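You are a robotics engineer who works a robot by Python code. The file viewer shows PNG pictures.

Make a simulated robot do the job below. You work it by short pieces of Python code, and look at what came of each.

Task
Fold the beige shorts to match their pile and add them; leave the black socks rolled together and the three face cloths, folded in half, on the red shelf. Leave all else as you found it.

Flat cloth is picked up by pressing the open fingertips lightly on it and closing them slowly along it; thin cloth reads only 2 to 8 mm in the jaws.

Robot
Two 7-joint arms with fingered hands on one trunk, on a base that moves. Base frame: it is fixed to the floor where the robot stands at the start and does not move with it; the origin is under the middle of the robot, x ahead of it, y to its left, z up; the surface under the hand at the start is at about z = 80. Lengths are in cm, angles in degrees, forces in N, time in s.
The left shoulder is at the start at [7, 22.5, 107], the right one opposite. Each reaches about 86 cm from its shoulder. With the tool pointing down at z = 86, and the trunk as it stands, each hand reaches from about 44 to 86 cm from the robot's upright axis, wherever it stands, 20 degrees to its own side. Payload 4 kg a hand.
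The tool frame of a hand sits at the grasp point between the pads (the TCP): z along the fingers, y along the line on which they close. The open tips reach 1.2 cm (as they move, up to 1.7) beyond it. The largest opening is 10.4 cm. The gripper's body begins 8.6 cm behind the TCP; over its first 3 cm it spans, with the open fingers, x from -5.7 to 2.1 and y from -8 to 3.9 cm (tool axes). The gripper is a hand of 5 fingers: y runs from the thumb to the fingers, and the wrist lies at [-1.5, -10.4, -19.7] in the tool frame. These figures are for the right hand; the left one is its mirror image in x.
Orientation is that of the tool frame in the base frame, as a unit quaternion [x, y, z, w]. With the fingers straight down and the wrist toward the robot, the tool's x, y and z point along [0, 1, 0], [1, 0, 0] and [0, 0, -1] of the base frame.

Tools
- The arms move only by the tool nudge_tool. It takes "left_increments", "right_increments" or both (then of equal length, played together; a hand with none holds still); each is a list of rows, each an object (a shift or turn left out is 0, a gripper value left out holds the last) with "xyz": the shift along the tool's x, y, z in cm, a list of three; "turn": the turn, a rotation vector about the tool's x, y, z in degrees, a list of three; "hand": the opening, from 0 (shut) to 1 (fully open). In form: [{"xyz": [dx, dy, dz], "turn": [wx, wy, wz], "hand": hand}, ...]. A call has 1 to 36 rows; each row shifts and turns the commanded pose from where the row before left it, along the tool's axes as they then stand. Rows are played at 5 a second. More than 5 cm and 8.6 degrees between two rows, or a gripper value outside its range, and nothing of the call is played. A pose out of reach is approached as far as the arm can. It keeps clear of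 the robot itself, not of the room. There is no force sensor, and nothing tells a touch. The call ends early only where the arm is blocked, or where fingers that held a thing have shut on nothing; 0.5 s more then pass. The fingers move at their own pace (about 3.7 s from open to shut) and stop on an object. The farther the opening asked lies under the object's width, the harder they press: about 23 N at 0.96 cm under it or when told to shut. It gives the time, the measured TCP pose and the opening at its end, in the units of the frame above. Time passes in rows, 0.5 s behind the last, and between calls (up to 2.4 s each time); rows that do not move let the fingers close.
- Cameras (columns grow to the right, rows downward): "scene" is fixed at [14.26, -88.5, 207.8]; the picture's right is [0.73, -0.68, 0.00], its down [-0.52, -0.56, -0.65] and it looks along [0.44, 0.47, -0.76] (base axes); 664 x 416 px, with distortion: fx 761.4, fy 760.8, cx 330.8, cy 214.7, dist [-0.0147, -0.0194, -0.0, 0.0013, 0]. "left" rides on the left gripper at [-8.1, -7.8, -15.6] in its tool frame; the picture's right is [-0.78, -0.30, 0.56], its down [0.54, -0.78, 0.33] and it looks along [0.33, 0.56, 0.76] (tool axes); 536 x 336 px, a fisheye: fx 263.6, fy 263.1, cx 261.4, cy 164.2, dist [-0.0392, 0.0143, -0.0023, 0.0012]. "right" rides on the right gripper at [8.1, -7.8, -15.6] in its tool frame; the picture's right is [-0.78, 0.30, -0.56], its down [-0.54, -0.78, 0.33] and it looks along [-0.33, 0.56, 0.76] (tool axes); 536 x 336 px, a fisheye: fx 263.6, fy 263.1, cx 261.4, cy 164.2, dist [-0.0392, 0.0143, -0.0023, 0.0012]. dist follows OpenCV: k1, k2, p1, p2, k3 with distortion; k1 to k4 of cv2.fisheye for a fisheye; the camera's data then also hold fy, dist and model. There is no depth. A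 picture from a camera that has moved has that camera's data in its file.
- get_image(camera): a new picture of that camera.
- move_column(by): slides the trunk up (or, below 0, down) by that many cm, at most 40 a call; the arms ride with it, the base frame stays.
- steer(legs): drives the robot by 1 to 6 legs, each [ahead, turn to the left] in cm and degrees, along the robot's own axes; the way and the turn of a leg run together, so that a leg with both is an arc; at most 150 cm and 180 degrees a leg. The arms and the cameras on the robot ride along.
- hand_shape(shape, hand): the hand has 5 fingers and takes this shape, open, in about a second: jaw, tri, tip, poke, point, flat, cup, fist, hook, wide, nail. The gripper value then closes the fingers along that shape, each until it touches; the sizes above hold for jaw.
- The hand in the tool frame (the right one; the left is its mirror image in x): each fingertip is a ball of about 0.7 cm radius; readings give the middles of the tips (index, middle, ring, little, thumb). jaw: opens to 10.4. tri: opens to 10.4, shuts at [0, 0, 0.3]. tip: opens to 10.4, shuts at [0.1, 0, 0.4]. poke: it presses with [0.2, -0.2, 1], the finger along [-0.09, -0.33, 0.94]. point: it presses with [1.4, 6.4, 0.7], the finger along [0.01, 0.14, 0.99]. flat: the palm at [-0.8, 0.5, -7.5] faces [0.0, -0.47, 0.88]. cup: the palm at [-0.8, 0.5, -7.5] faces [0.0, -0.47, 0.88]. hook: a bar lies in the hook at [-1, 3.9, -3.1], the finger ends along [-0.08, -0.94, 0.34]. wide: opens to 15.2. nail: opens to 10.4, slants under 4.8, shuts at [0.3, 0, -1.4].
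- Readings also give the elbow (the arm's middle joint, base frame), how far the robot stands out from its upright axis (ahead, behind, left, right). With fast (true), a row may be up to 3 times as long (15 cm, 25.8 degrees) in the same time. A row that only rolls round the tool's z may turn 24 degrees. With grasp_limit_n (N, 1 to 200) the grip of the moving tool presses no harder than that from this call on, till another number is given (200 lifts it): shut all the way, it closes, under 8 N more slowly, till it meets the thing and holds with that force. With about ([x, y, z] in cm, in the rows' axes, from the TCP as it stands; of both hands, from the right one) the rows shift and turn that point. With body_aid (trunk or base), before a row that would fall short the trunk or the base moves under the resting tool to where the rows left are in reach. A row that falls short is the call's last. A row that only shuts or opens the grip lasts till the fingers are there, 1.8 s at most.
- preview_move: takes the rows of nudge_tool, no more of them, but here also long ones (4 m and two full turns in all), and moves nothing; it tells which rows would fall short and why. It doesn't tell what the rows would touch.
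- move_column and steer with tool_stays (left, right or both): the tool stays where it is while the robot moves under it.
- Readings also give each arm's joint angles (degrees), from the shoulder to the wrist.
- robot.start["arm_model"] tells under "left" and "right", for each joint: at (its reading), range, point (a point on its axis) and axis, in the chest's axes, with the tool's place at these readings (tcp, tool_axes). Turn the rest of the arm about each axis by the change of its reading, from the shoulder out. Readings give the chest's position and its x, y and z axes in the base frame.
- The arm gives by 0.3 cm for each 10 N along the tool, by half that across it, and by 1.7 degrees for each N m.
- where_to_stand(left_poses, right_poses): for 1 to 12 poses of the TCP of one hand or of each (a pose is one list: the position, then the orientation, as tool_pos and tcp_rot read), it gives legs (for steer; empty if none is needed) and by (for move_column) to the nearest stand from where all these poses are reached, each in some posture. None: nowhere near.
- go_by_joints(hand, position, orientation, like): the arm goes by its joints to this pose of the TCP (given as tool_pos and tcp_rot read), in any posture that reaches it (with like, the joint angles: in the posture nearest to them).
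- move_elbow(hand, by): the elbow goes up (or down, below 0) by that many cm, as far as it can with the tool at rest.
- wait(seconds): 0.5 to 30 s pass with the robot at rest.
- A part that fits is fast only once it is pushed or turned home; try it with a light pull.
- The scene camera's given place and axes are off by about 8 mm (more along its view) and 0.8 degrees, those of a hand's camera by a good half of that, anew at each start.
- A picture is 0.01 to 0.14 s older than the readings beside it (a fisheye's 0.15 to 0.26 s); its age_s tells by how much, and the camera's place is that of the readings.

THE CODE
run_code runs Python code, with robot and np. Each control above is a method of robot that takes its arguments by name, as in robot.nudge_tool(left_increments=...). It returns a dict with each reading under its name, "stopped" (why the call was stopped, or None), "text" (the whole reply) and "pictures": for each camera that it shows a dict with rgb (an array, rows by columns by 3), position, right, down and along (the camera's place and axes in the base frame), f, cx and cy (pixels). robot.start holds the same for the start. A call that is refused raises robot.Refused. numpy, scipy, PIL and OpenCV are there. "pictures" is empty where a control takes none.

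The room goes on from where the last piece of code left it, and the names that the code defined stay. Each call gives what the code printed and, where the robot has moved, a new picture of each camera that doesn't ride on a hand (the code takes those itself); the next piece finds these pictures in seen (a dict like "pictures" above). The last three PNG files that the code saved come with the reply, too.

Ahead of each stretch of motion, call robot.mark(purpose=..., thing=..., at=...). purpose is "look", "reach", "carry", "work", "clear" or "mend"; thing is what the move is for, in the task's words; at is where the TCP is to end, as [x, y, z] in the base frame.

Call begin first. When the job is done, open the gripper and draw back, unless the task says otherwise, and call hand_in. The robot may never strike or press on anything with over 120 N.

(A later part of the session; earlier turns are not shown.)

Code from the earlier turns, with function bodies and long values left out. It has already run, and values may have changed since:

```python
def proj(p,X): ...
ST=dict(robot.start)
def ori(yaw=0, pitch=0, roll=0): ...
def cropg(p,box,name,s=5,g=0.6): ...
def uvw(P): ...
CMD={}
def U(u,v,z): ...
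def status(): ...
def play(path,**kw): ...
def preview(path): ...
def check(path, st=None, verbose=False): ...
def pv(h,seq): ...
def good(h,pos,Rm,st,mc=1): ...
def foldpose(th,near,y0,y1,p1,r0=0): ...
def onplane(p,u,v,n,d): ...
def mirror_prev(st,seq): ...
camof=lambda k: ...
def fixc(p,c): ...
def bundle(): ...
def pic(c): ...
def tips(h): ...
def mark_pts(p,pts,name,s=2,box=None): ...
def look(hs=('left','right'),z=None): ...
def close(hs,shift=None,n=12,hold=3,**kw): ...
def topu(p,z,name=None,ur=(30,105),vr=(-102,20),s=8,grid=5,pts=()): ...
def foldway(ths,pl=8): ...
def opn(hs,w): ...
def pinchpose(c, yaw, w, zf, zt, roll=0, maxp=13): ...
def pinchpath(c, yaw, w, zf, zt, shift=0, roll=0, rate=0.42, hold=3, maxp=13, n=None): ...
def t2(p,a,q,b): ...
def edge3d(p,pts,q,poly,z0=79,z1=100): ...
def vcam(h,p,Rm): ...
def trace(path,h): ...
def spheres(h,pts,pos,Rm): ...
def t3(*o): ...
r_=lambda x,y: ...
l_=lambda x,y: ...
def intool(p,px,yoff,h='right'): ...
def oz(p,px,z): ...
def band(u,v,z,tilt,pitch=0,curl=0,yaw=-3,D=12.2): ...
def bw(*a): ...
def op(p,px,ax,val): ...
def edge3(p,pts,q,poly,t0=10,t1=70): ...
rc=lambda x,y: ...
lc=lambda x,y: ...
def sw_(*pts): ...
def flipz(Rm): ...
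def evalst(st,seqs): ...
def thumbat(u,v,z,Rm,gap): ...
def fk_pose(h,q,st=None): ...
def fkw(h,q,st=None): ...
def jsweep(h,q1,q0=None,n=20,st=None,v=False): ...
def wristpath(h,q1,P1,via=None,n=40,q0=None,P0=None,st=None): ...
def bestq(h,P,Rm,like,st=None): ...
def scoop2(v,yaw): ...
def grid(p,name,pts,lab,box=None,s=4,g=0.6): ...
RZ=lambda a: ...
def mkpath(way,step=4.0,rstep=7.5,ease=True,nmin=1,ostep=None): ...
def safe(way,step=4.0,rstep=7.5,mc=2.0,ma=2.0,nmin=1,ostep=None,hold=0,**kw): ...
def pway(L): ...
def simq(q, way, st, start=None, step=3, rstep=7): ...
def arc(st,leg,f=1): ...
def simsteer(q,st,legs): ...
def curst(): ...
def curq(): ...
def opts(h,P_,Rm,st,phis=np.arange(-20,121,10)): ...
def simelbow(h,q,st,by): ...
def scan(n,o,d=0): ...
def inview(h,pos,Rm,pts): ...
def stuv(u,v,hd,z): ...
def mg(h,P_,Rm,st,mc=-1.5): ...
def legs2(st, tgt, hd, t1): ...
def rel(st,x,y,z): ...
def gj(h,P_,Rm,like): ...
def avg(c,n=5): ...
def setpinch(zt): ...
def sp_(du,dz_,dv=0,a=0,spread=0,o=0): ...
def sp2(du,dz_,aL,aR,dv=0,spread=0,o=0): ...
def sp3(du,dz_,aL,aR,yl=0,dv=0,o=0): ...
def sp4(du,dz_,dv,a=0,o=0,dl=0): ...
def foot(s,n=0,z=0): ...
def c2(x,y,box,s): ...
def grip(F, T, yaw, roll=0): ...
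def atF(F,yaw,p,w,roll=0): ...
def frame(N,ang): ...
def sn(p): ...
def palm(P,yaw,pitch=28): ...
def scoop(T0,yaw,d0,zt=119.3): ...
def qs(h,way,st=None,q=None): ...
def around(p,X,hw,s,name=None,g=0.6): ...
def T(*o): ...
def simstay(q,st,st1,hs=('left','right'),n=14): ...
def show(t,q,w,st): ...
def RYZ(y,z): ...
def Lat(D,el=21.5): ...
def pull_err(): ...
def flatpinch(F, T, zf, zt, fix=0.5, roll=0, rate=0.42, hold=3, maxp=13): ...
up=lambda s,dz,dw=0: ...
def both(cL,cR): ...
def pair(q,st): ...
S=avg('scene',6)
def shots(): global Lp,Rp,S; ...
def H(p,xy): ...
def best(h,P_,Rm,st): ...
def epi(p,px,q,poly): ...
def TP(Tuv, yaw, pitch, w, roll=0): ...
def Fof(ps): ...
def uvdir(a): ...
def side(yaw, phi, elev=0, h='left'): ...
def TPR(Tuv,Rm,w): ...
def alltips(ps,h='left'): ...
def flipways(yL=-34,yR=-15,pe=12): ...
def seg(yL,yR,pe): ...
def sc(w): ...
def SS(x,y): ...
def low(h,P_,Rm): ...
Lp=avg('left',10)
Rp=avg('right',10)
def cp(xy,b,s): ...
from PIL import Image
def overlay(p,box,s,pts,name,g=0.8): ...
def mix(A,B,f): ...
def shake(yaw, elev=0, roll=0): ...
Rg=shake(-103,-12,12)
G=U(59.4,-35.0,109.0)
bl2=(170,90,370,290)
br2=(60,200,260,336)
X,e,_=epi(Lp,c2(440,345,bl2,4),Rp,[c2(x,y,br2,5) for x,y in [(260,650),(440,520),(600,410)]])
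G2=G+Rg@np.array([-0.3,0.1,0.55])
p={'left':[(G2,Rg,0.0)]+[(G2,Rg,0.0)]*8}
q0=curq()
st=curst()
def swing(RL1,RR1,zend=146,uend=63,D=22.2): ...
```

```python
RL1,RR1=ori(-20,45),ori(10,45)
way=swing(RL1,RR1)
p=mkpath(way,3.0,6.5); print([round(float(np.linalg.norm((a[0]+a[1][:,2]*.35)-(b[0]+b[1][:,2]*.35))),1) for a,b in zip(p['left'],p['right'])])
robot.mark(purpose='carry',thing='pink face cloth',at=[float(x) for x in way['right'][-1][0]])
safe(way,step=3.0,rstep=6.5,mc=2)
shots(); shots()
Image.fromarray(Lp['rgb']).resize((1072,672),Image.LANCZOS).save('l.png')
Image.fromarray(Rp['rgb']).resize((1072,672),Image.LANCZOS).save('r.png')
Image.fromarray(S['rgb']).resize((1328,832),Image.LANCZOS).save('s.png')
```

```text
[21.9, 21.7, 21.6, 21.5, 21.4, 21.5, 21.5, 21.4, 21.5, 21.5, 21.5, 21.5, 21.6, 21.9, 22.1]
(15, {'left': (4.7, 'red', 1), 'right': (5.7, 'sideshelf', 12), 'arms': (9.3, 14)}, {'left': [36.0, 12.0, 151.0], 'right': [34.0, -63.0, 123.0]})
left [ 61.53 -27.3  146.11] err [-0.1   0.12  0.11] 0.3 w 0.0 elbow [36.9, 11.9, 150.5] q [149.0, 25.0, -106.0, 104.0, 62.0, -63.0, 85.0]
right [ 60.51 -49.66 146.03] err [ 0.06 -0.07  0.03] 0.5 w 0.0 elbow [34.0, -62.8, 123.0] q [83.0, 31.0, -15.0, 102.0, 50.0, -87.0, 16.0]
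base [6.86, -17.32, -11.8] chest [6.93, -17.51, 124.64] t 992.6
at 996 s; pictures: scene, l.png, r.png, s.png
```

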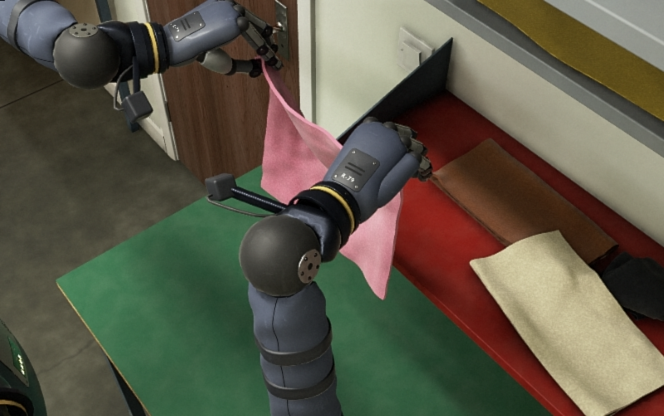

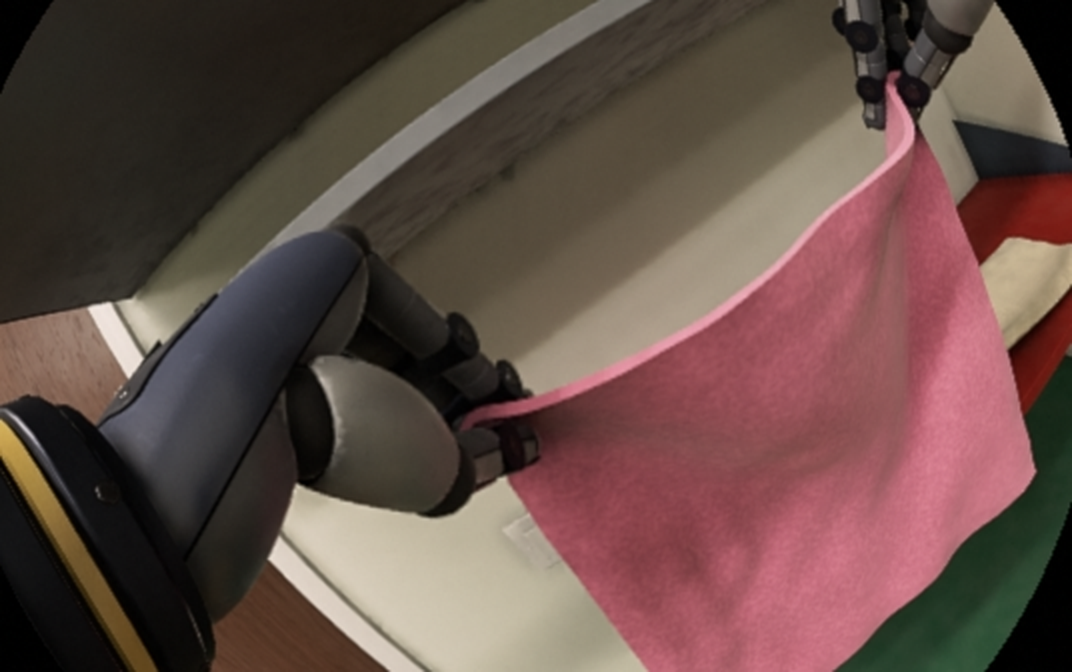

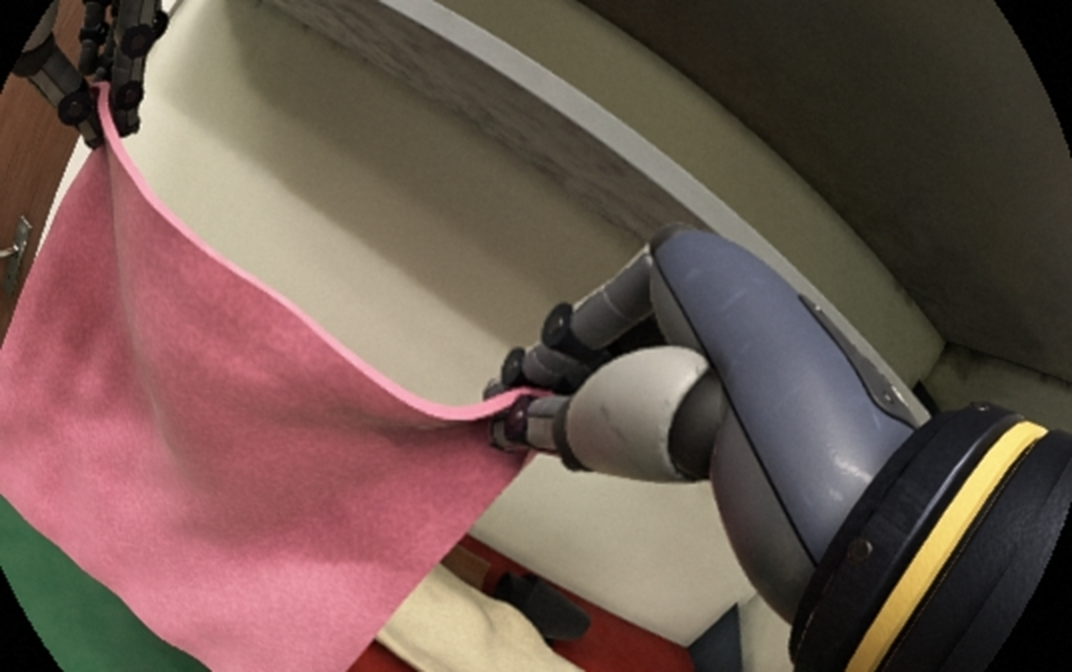

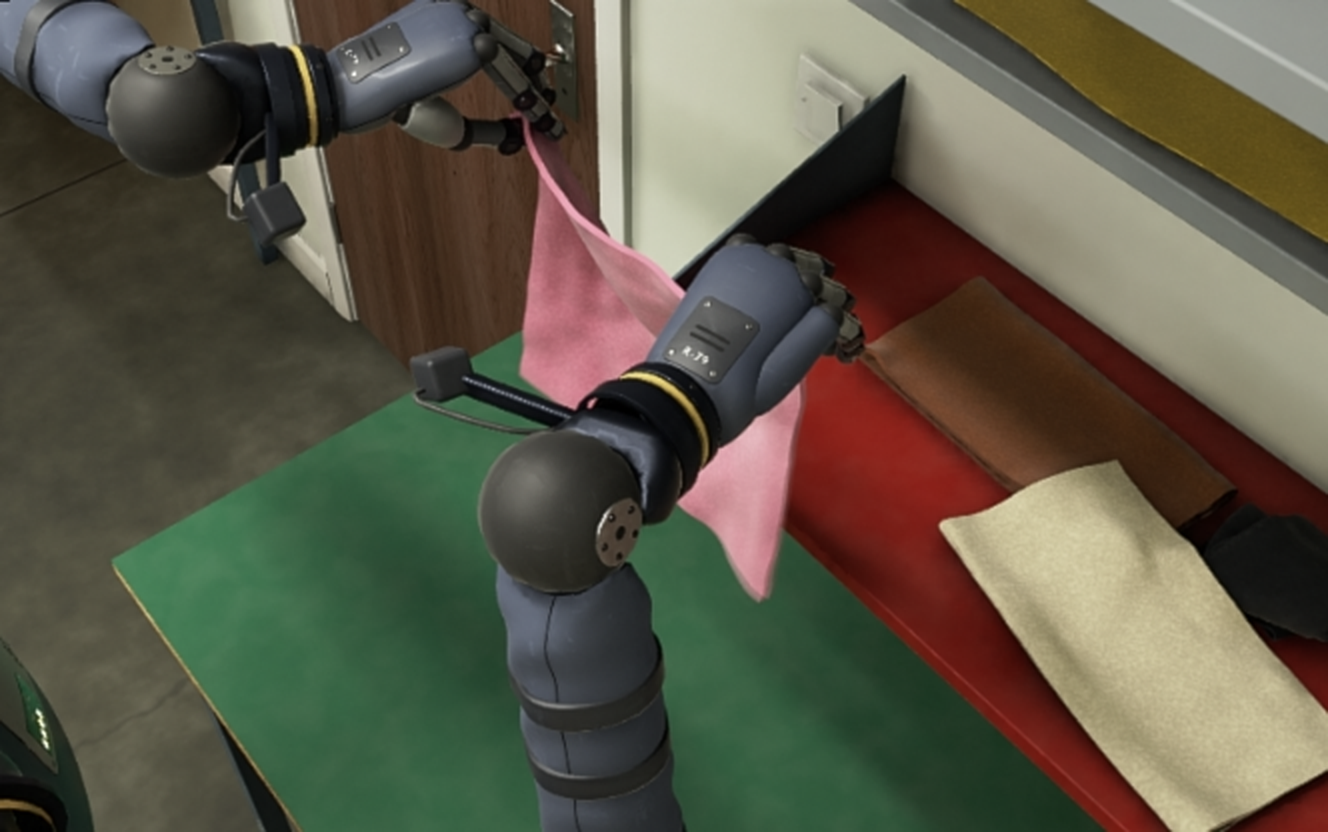

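```python
print('P4',t2(Lp,(1034,474),S,(762,598)))
print('P3 guess',op(S,(521,374),0,62),op(S,(521,374),0,63),op(S,(521,374),0,61))
eR=[(98,84),(106,130),(135,180),(180,230),(235,270),(290,305),(340,350),(400,395),(440,414),(480,410),(520,394),(550,393)]
pts=[]
for p_ in [(500,409),(560,393),(640,355),(700,325),(770,272),(820,222),(870,182),(905,145),(903,110),(893,76)]:
    X,e,px=epi(Lp,p_,Rp,eR); print(p_,X,e,px)
print('bottom edge')
for p_ in [(965,540),(940,578),(880,625),(840,665)]: print(epi(Lp,p_,S,[(762,598),(735,570),(715,530),(685,510),(570,410),(521,374)]))
for p_ in [(2,495),(60,550),(130,615),(200,665)]: print(epi(Rp,p_,S,[(762,598),(735,570),(715,530),(685,510),(570,410),(521,374)]))
print('left edge',[epi(Rp,p_,S,[(540,170),(527,300),(521,374)]) for p_ in [(60,210),(20,290),(2,345)]])
```

```text
P4 (array([ 62.7, -47.3, 120.2]), 0.06)
P3 guess [ 62.  -20.7 121.1] [ 63.  -19.1 119.1] [ 61.  -22.3 123.1]
(500, 409) [ 61.6 -24.3 146.9] 0.01 [100.  98.]
(560, 393) [ 60.9 -26.1 146.3] 0.01 [105. 127.]
(640, 355) [ 60.4 -28.8 145.9] 0.0 [127. 166.]
(700, 325) [ 61.2 -31.2 145.1] 0.0 [166. 214.]
(770, 272) [ 69.  -37.8 142.2] 0.0 [328. 339.]
(820, 222) [ 63.7 -38.8 144.4] 0.0 [326. 338.]
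(870, 182) [ 63.5 -42.4 144.2] 0.02 [400. 395.]
(905, 145) [ 60.2 -42.4 145.6] 0.04 [400. 395.]
(903, 110) [ 53.1 -35.7 148.6] 0.0 [134. 178.]
(893, 76) [ 52.1 -35.  149.5] 0.0 [104. 116.]
bottom edge
(array([ 64.4, -41. , 119.2]), 0.0, array([718., 537.]))
(array([ 66.5, -39.4, 114.5]), 0.01, array([723., 547.]))
(array([ 60.6, -31.7, 125.5]), 0.01, array([594., 431.]))
(array([ 62.4, -29.1, 121.7]), 0.01, array([594., 431.]))
(array([ 69.5, -15.5, 107.3]), 0.07, array([565., 406.]))
(array([ 65.1, -27.7, 116.8]), 0.03, array([610., 444.]))
(array([ 66.9, -34. , 113.6]), 0.01, array([681., 507.]))
(array([ 65.2, -40.7, 117.2]), 0.01, array([723., 545.]))
left edge [(array([ 64.3, -21.7, 139.9]), 0.03, array([539., 179.])), (array([ 65.6, -18.8, 132.8]), 0.04, array([534., 228.])), (array([ 64.8, -18.9, 128.8]), 0.06, array([530., 273.]))]
at 996 s; pictures: none, as the robot has not moved
```

```python
for n,px,z in (('brown FL',(860,356),117.6),('brown F',(1008,490),117.2),('cream L',(940,523),117.8),('cream top',(1015,492),118.5),('shelf corner',(601,347),116.9),('shelf edge',(1120,831),116.9),('bracket foot',(620,329),117),('bracket wall',(892,180),116.9)):
    print(n,op(S,px,2,z))
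q0=curq(); st=curst()
vl,vr=-25.0,-48.0
RL2,RR2=ori(-18,40),ori(10,40)
def both(seq): return {'left':[(U(u,vl,z),mix(RL1,RL2,f),w) for u,z,f,w in seq],'right':[(U(u,vr,z),mix(RR1,RR2,f),w) for u,z,f,w in seq]}
way=both([(69,141,0.3,0),(77,137,0.6,0),(84.5,133,1,0),(89,130.5,1,0)])
qq,w=simq(q0,way,st); show('drape',qq,w,st)
qq,w=simq(qq,both([(92,129,1,0),(84,129,1,0),(77,124,1,0),(73.5,119.8,1,0)]),st); show('fold',qq,w,st)
```

```text
brown FL [ 86.  -33.9 117.6]
brown F [ 85.1 -50.6 117.2]
cream L [ 78.5 -49.7 117.8]
cream top [ 84.4 -51.6 118.5]
shelf corner [ 70.9 -19.2 116.9]
shelf edge [ 69.9 -73.7 116.9]
bracket foot [ 73.3 -18.7 117. ]
bracket wall [104.2 -19.8 116.9]
drape {'l': ([118, 11, -117, 59, 53, -36, 75], [48, 4, 139]), 'r': ([85, 13, -22, 42, 50, -48, -18], [42, -52, 124])} {'left': (8.1, 'upper', 1), 'left_lim': (23, 0), 'right': (5.8, 'sideshelf', 0), 'right_lim': (29, 0), 'arms': (9.1, 9)}
fold {'l': ([119, 21, -118, 104, 27, -63, 108], [47, 10, 139]), 'r': ([49, 31, -18, 99, 44, -57, 5], [31, -60, 108])} {'left': (4.1, 'red', 9), 'left_lim': (29, 2), 'right': (2.5, 'cloths', 8), 'right_lim': (27, 1), 'arms': (9.1, 0)}
at 996 s; pictures: none, as the robot has not moved
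```

```python
robot.mark(purpose='work',thing='pink face cloth',at=[float(x) for x in way['right'][-1][0]])
safe(way,step=2.6,rstep=6,mc=2)
shots()
Image.fromarray(Lp['rgb']).resize((1072,672),Image.LANCZOS).save('l.png')
Image.fromarray(Rp['rgb']).resize((1072,672),Image.LANCZOS).save('r.png')
Image.fromarray(S['rgb']).resize((1328,832),Image.LANCZOS).save('s.png')
```

```text
(13, {'left': (8.1, 'upper', 1), 'right': (5.7, 'sideshelf', 0), 'arms': (9.1, 9)}, {'left': [48.0, 2.0, 139.0], 'right': [40.0, -54.0, 123.0]})
left [ 87.46 -29.54 130.57] err [-0.08  0.16  0.07] 0.1 w 0.0 elbow [48.0, 1.9, 138.99] q [118.0, 12.0, -116.0, 59.0, 53.0, -36.0, 75.0]
right [ 86.39 -52.71 130.51] err [ 0.07 -0.04  0.01] 0.3 w 0.0 elbow [39.6, -53.9, 123.5] q [85.0, 13.0, -22.0, 42.0, 49.0, -49.0, -18.0]
base [6.86, -17.32, -11.8] chest [6.9, -17.53, 124.56] t 998.8
at 999 s; pictures: scene, l.png, r.png, s.png
```

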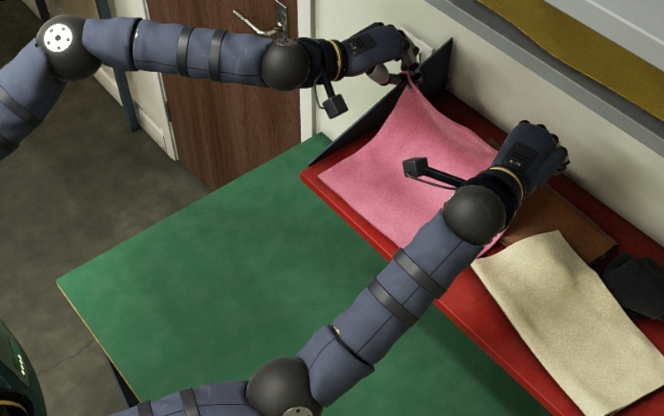

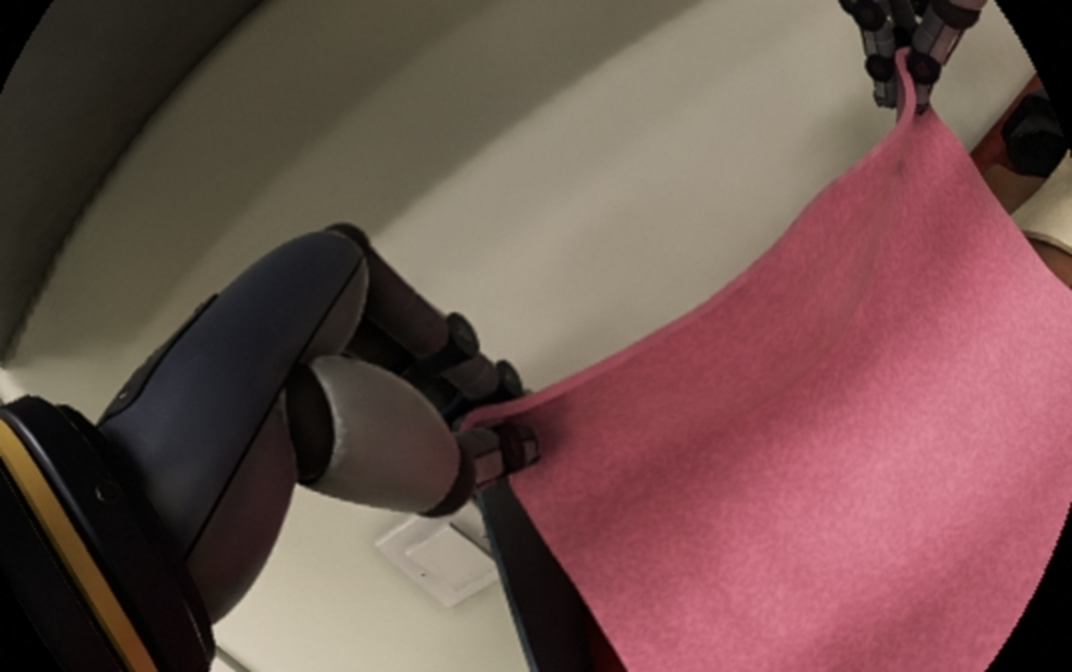

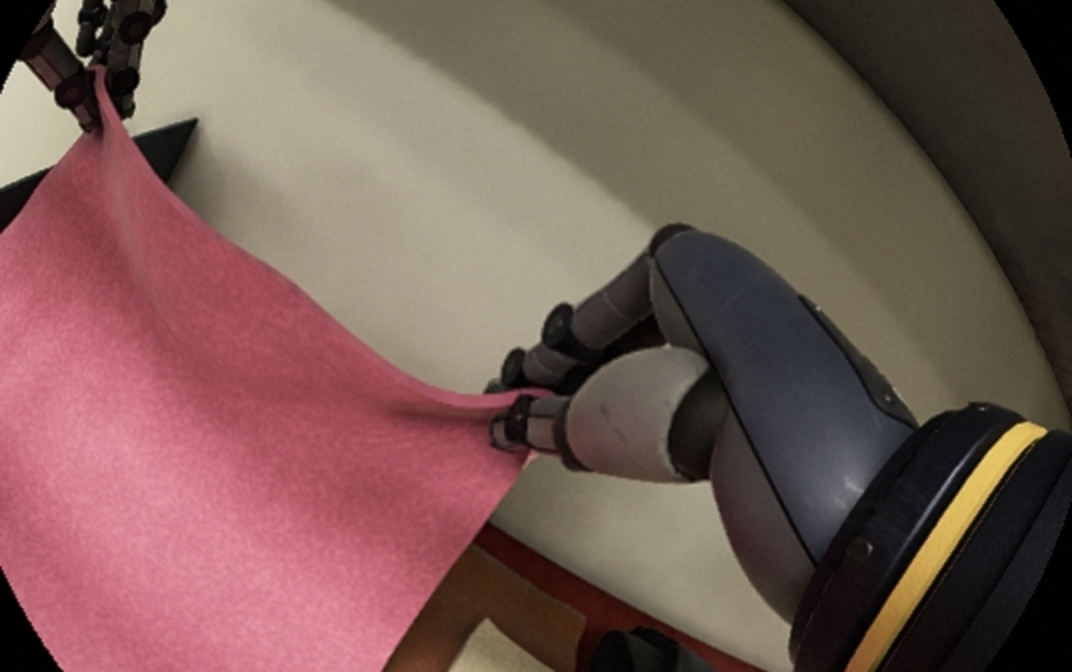

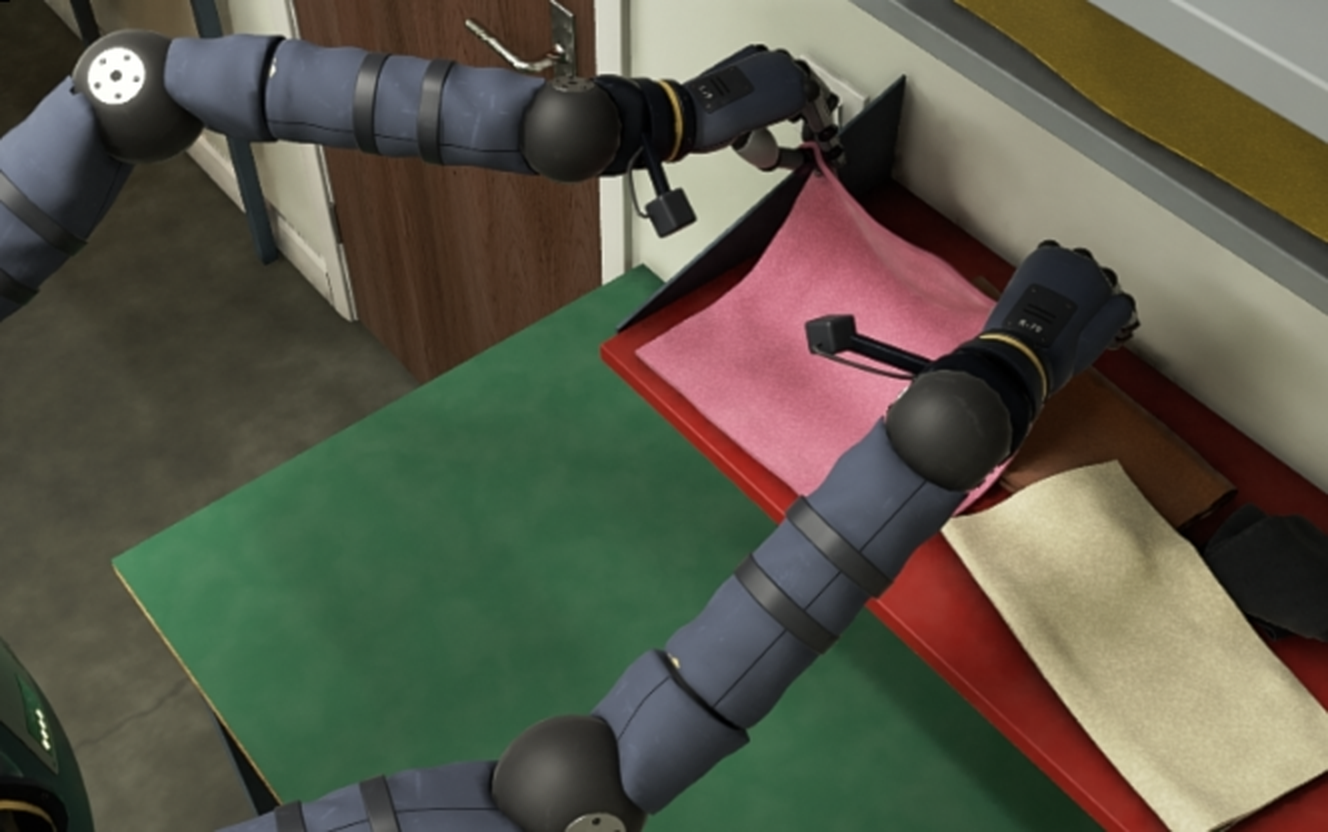

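```python
for n,px,z in (('P3',(636,353),117.2),('edge',(700,412),117.2),('edge',(800,494),117.2),('left side',(690,320),117.3),('left side',(740,283),118),('right side',(960,512),118),('right side',(1000,470),119.5)):
    print(n,op(S,px,2,z))
# scene camera offset at the left fingertips
print(tips('left')); 
bs2=(290,40,540,290); cropg(S,bs2,'s.png',4,0.8)
print(proj(S,np.array(ST['left_tool_pos']))*2)
topu(S,117.2,'t.png',(65,105),(-70,-12),14)
print('L top corner',t2(Lp,(463,428),Rp,(90,70)),'R top corner',t2(Lp,(897,52),Rp,(552,394)))
```

```text
P3 [ 72.5 -21.8 117.2]
edge [ 72.3 -29.9 117.2]
edge [ 72.8 -40.9 117.2]
left side [ 78.2 -21.8 117.3]
left side [ 83.8 -21.7 118. ]
right side [ 80.2 -50.1 118. ]
right side [ 84.4 -49.9 119.5]
[[ 87.82445098 -30.32072422 130.55434172]
 [ 88.03710161 -28.35993647 130.07320648]
 [ 88.25841468 -26.91852201 130.64865837]
 [ 88.13175625 -25.26994353 131.58452516]
 [ 87.01302619 -29.42532583 129.75069282]]
[821.64848252 159.10367527]
L top corner (array([ 87.9, -23.7, 131.6]), 0.07) R top corner (array([ 89.4, -48.4, 132.2]), 0.06)
at 999 s; pictures: s.png, t.png
```

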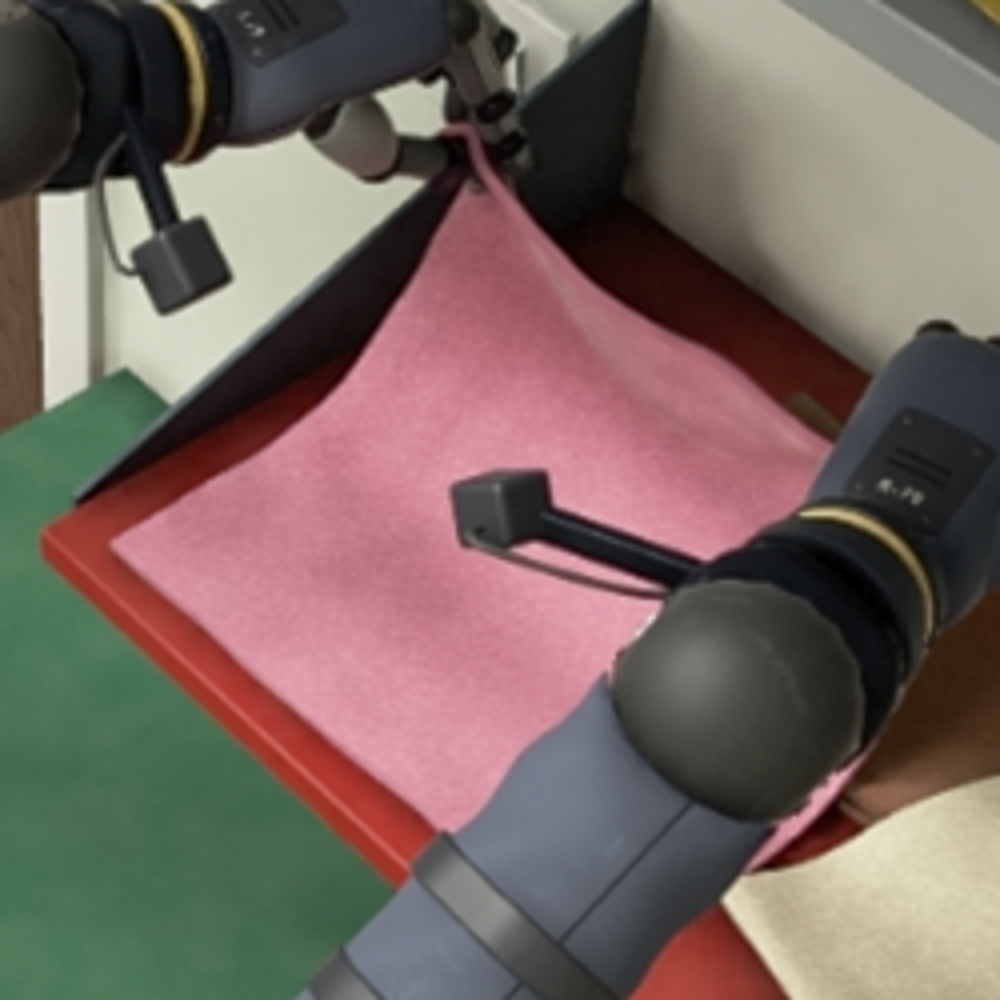

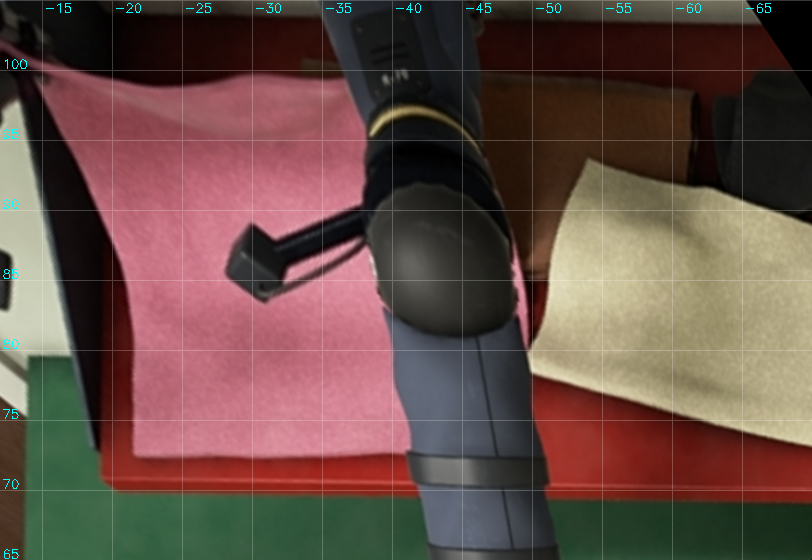

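```python
seq=[(85,128.3,0.4),(80,125.4,0.8),(76.2,122.2,1),(74.3,119.6,1)]
way={'left':[(U(u,-25+1.1*f,z),RL2,0) for u,z,f in seq],'right':[(U(u+0.5*f,-48+0.6*f,z),RR2,0) for u,z,f in seq]}
robot.mark(purpose='work',thing='pink face cloth',at=[float(x) for x in way['right'][-1][0]])
safe(way,step=2.2,rstep=6,mc=1.5)
shots()
Image.fromarray(Lp['rgb']).resize((1072,672),Image.LANCZOS).save('l.png')
Image.fromarray(Rp['rgb']).resize((1072,672),Image.LANCZOS).save('r.png')
cropg(S,(270,90,540,310),'s.png',4,0.8)
```

```text
(10, {'left': (3.5, 'red', 9), 'right': (1.4, 'cloths', 8), 'arms': (9.1, 0)}, {'left': [48.0, 9.0, 138.0], 'right': [29.0, -61.0, 107.0]})
NOT PLAYED: tight
at 999 s; pictures: scene, l.png, r.png, s.png
```

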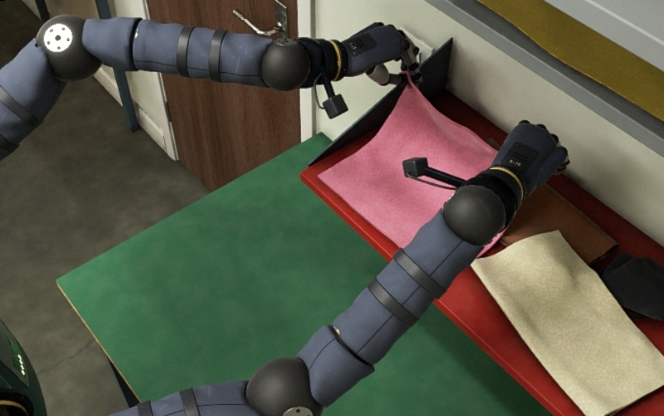

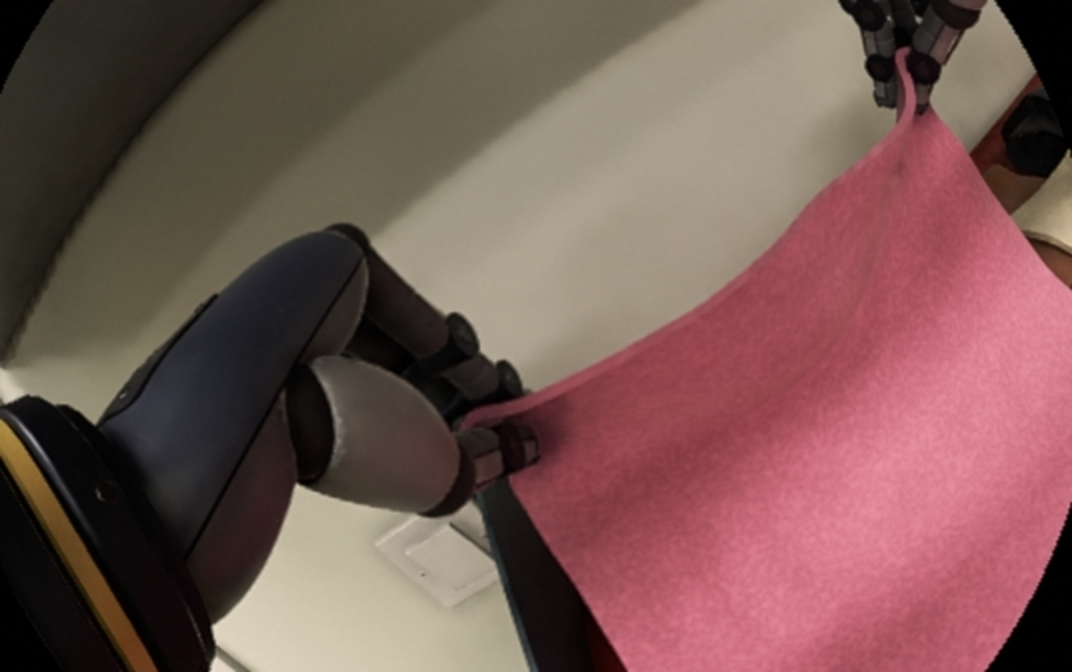

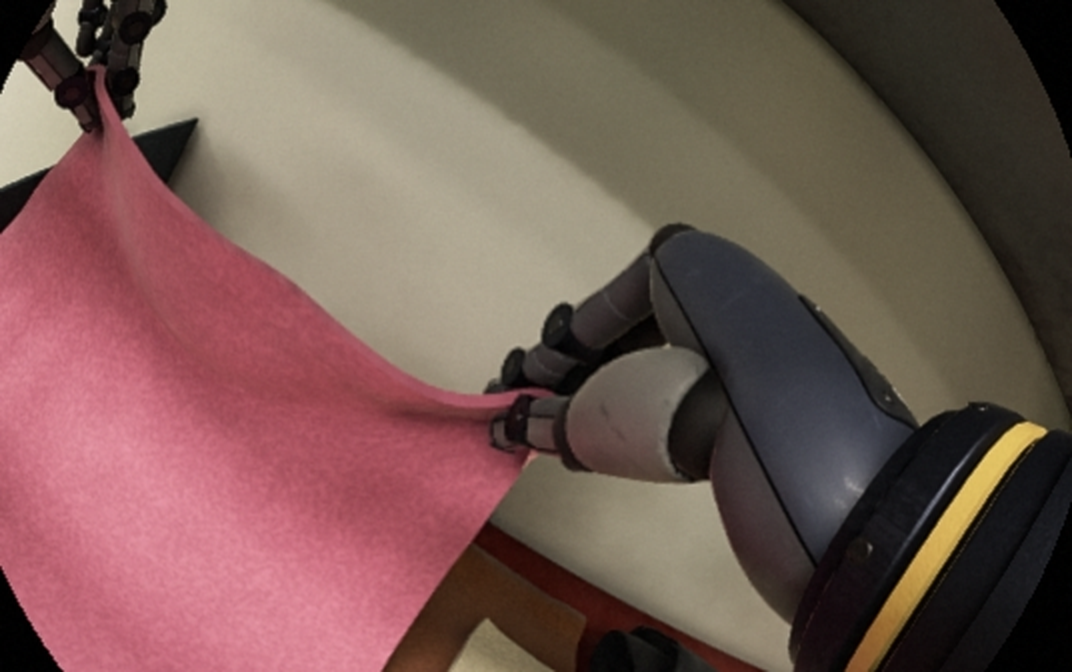

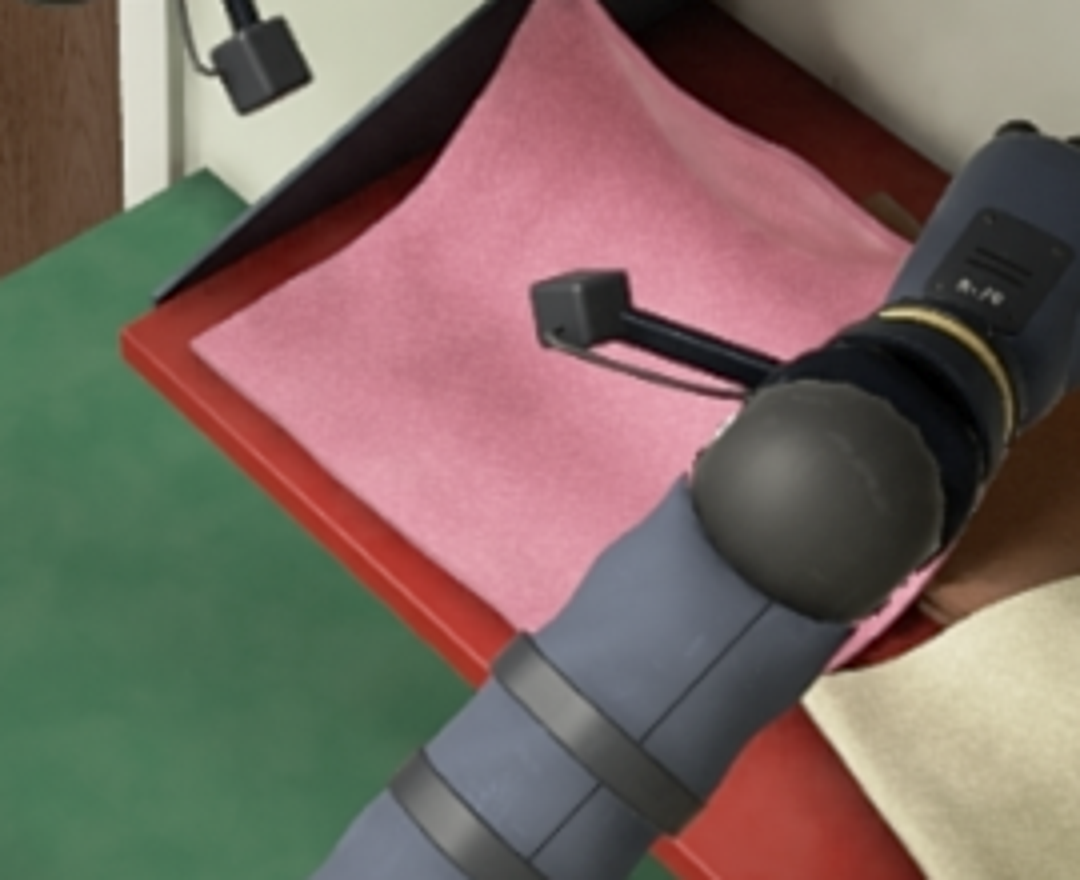

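```python
print(alltips(way['right'][-1],'right'),alltips(way['left'][-1],'left'))
safe(way,step=2.2,rstep=6,mc=1.0)
shots()
Image.fromarray(Lp['rgb']).resize((1072,672),Image.LANCZOS).save('l.png')
Image.fromarray(Rp['rgb']).resize((1072,672),Image.LANCZOS).save('r.png')
cropg(S,(270,90,540,310),'s.png',4,0.8)
```

```text
[[75.4, -46.6, 119.7], [75.8, -48.3, 119.7], [75.9, -50.0, 120.0], [75.3, -51.6, 121.2]] [[74.9, -24.7, 119.7], [75.4, -23.0, 119.7], [75.5, -21.4, 120.0], [75.0, -19.7, 121.2]]
(10, {'left': (3.5, 'red', 9), 'right': (1.4, 'cloths', 8), 'arms': (9.1, 0)}, {'left': [48.0, 9.0, 138.0], 'right': [29.0, -61.0, 107.0]})
left [ 72.87 -27.65 119.69] err [-0.05  0.17  0.09] 0.2 w 0.0 elbow [47.9, 8.9, 138.3] q [118.0, 24.0, -118.0, 105.0, 26.0, -62.0, 107.0]
right [ 72.16 -51.34 119.64] err [-0.01 -0.03  0.04] 0.2 w 0.0 elbow [29.1, -61.1, 107.6] q [50.0, 30.0, -18.0, 96.0, 42.0, -57.0, 5.0]
base [6.86, -17.32, -11.8] chest [6.92, -17.52, 124.64] t 1002.0
at 1002 s; pictures: scene, l.png, r.png, s.png
```

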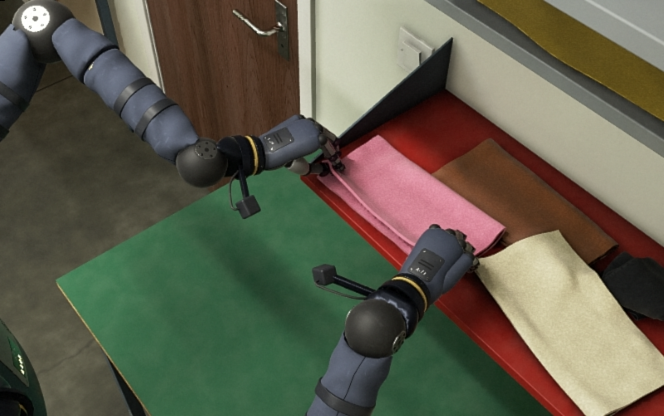

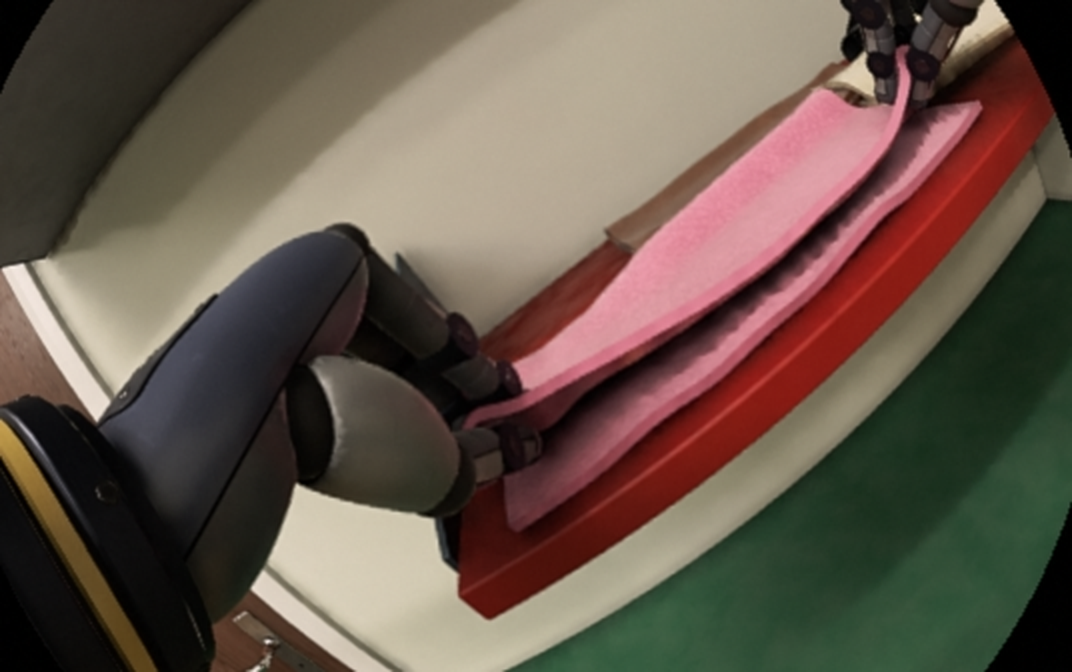

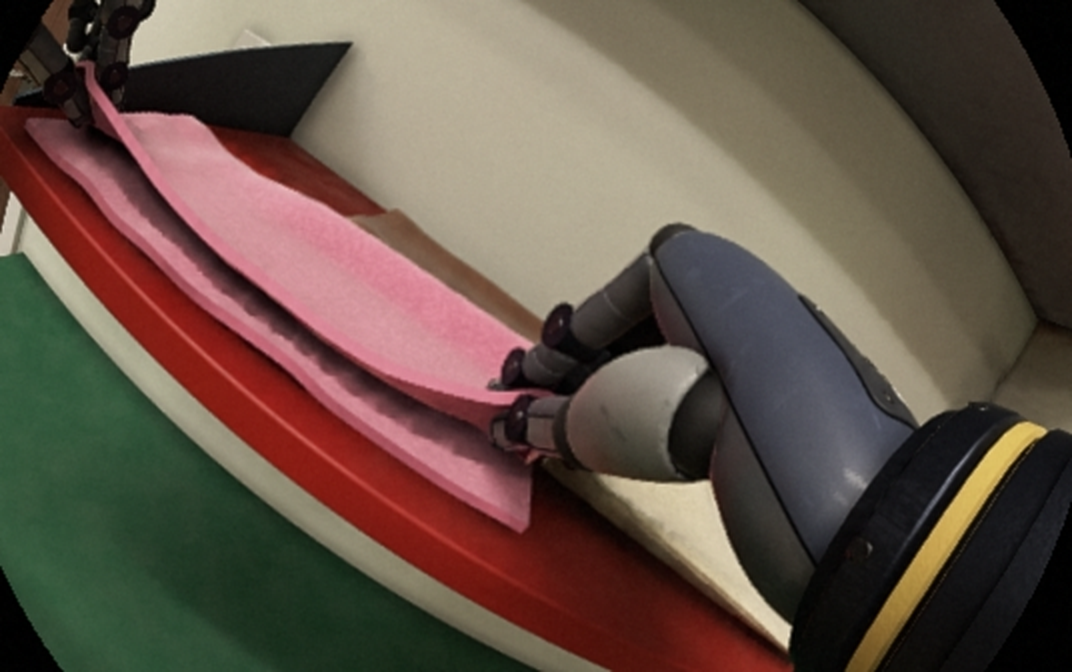

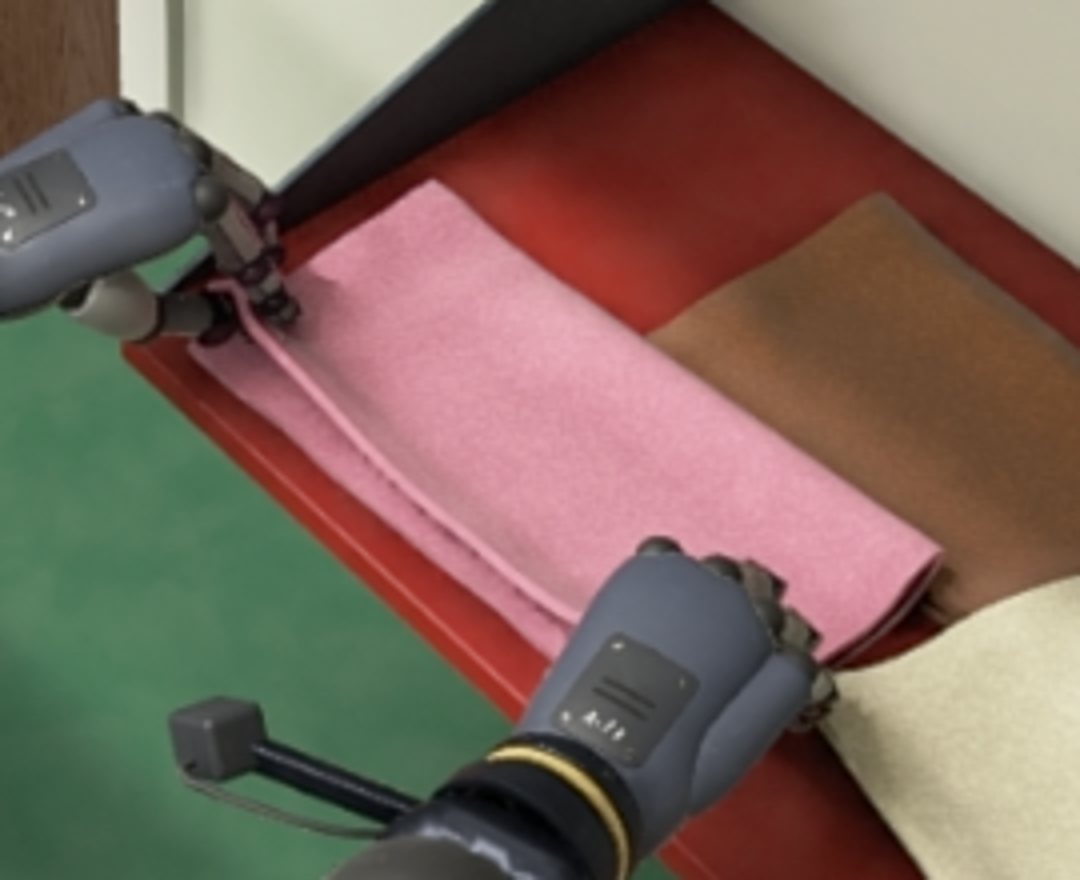

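```python
print('P3',t2(Lp,(514,528),Rp,(27,123)),'P4',t2(Lp,(981,104),Rp,(524,528)))
print('P2 held',t2(Lp,(463,428),Rp,(82,64)))
b=(270,90,540,310)
sedge=[c2(x,y,b,4) for x,y in [(210,288),(238,292),(250,325),(310,385),(380,465),(450,522),(520,582),(580,622)]]
for p_ in [(110,105),(150,170),(200,230),(270,290),(340,345),(400,378),(450,394)]: print('top',epi(Rp,p_,S,sedge)[:2])
ledge=[c2(x,y,b,4) for x,y in [(190,350),(250,405),(330,475),(400,530),(470,590),(550,655)]]
for p_ in [(75,178),(130,245),(220,315),(300,380),(380,445),(460,495)]: print('low',op(Rp,p_,2,117.2))
print('fold',op(S,c2(432,180,b,4),2,118),op(S,c2(942,550,b,4),2,119))
```

```text
P3 (array([ 72. , -21.8, 117.3]), 0.07) P4 (array([ 73.2, -49.9, 117.1]), 0.08)
P2 held (array([ 73.4, -22.5, 120.7]), 0.0)
top (array([ 73. , -26.5, 120.3]), 0.01)
top (array([ 73.1, -30.3, 119.4]), 0.01)
top (array([ 73.1, -33.9, 118.9]), 0.01)
top (array([ 73.3, -37.6, 118.8]), 0.03)
top (array([ 73.4, -40.8, 118.8]), 0.02)
top (array([ 73.5, -43.1, 119.1]), 0.0)
top (array([ 72.3, -44.3, 120.6]), 0.45)
low [ 72.2 -27.  117.2]
low [ 71.7 -32.  117.2]
low [ 72.4 -36.6 117.2]
low [ 72.5 -40.3 117.2]
low [ 72.3 -43.8 117.2]
low [ 72.6 -47.1 117.2]
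fold [ 85.9 -21.4 118. ] [ 86.5 -49.3 119. ]
at 1002 s; pictures: none, as the robot has not moved
```

```python
l0=uvw(CMD['left'][0]); r0=uvw(CMD['right'][0])
robot.mark(purpose='clear',thing='pink face cloth',at=[float(x) for x in U(*(r0+[-11,0,5]))])
def rel(seq): return {'left':[(U(*(l0+d)),RL2,w) for d,w in seq],'right':[(U(*(r0+d)),RR2,w) for d,w in seq]}
p=rel([(np.array([-0.15,0,0.0]),1.0),(np.array([-0.3,0,0.1]),1.8),(np.array([-0.4,0,0.3]),2.6),(np.array([-0.5,0,0.45]),2.6),(np.array([-0.7,0,0.55]),2.6),(np.array([-1.3,0,0.65]),2.6),(np.array([-2.3,0,0.8]),2.6),(np.array([-3.8,0,1.2]),2.8),(np.array([-5.8,0,2.0]),3.2),(np.array([-8,0,3.2]),3.6),(np.array([-10,0,4.4]),4.0),(np.array([-11,0,5]),4.0)])
p={h:[(a,b,w/10.4) for a,b,w in p[h]] for h in p}
print(check(p)); print(preview(p)[:60])
play(p); status()
shots()
Image.fromarray(Lp['rgb']).resize((1072,672),Image.LANCZOS).save('l.png')
Image.fromarray(Rp['rgb']).resize((1072,672),Image.LANCZOS).save('r.png')
cropg(S,(270,90,540,310),'s.png',4,0.8)
```

```text
(12, {'left': (3.5, 'red', 0), 'right': (1.5, 'cloths', 0), 'arms': (9.6, 0)}, {'left': [45.0, 10.0, 143.0], 'right': [25.0, -65.0, 108.0]})
every row is in reach
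left fingertips at the last pose, as n
left [ 61.85 -27.11 124.71] err [-0.09  0.12  0.11] 0.2 w 3.9 elbow [44.8, 10.0, 143.2] q [129.0, 25.0, -112.0, 123.0, 37.0, -76.0, 108.0]
right [ 61.2  -50.81 124.57] err [ 0.01 -0.08 -0.03] 0.2 w 4.06 elbow [24.9, -64.9, 108.1] q [46.0, 39.0, -11.0, 119.0, 47.0, -71.0, 15.0]
base [6.86, -17.32, -11.8] chest [6.92, -17.52, 124.62] t 1005.0
at 1005 s; pictures: scene, l.png, r.png, s.png
```

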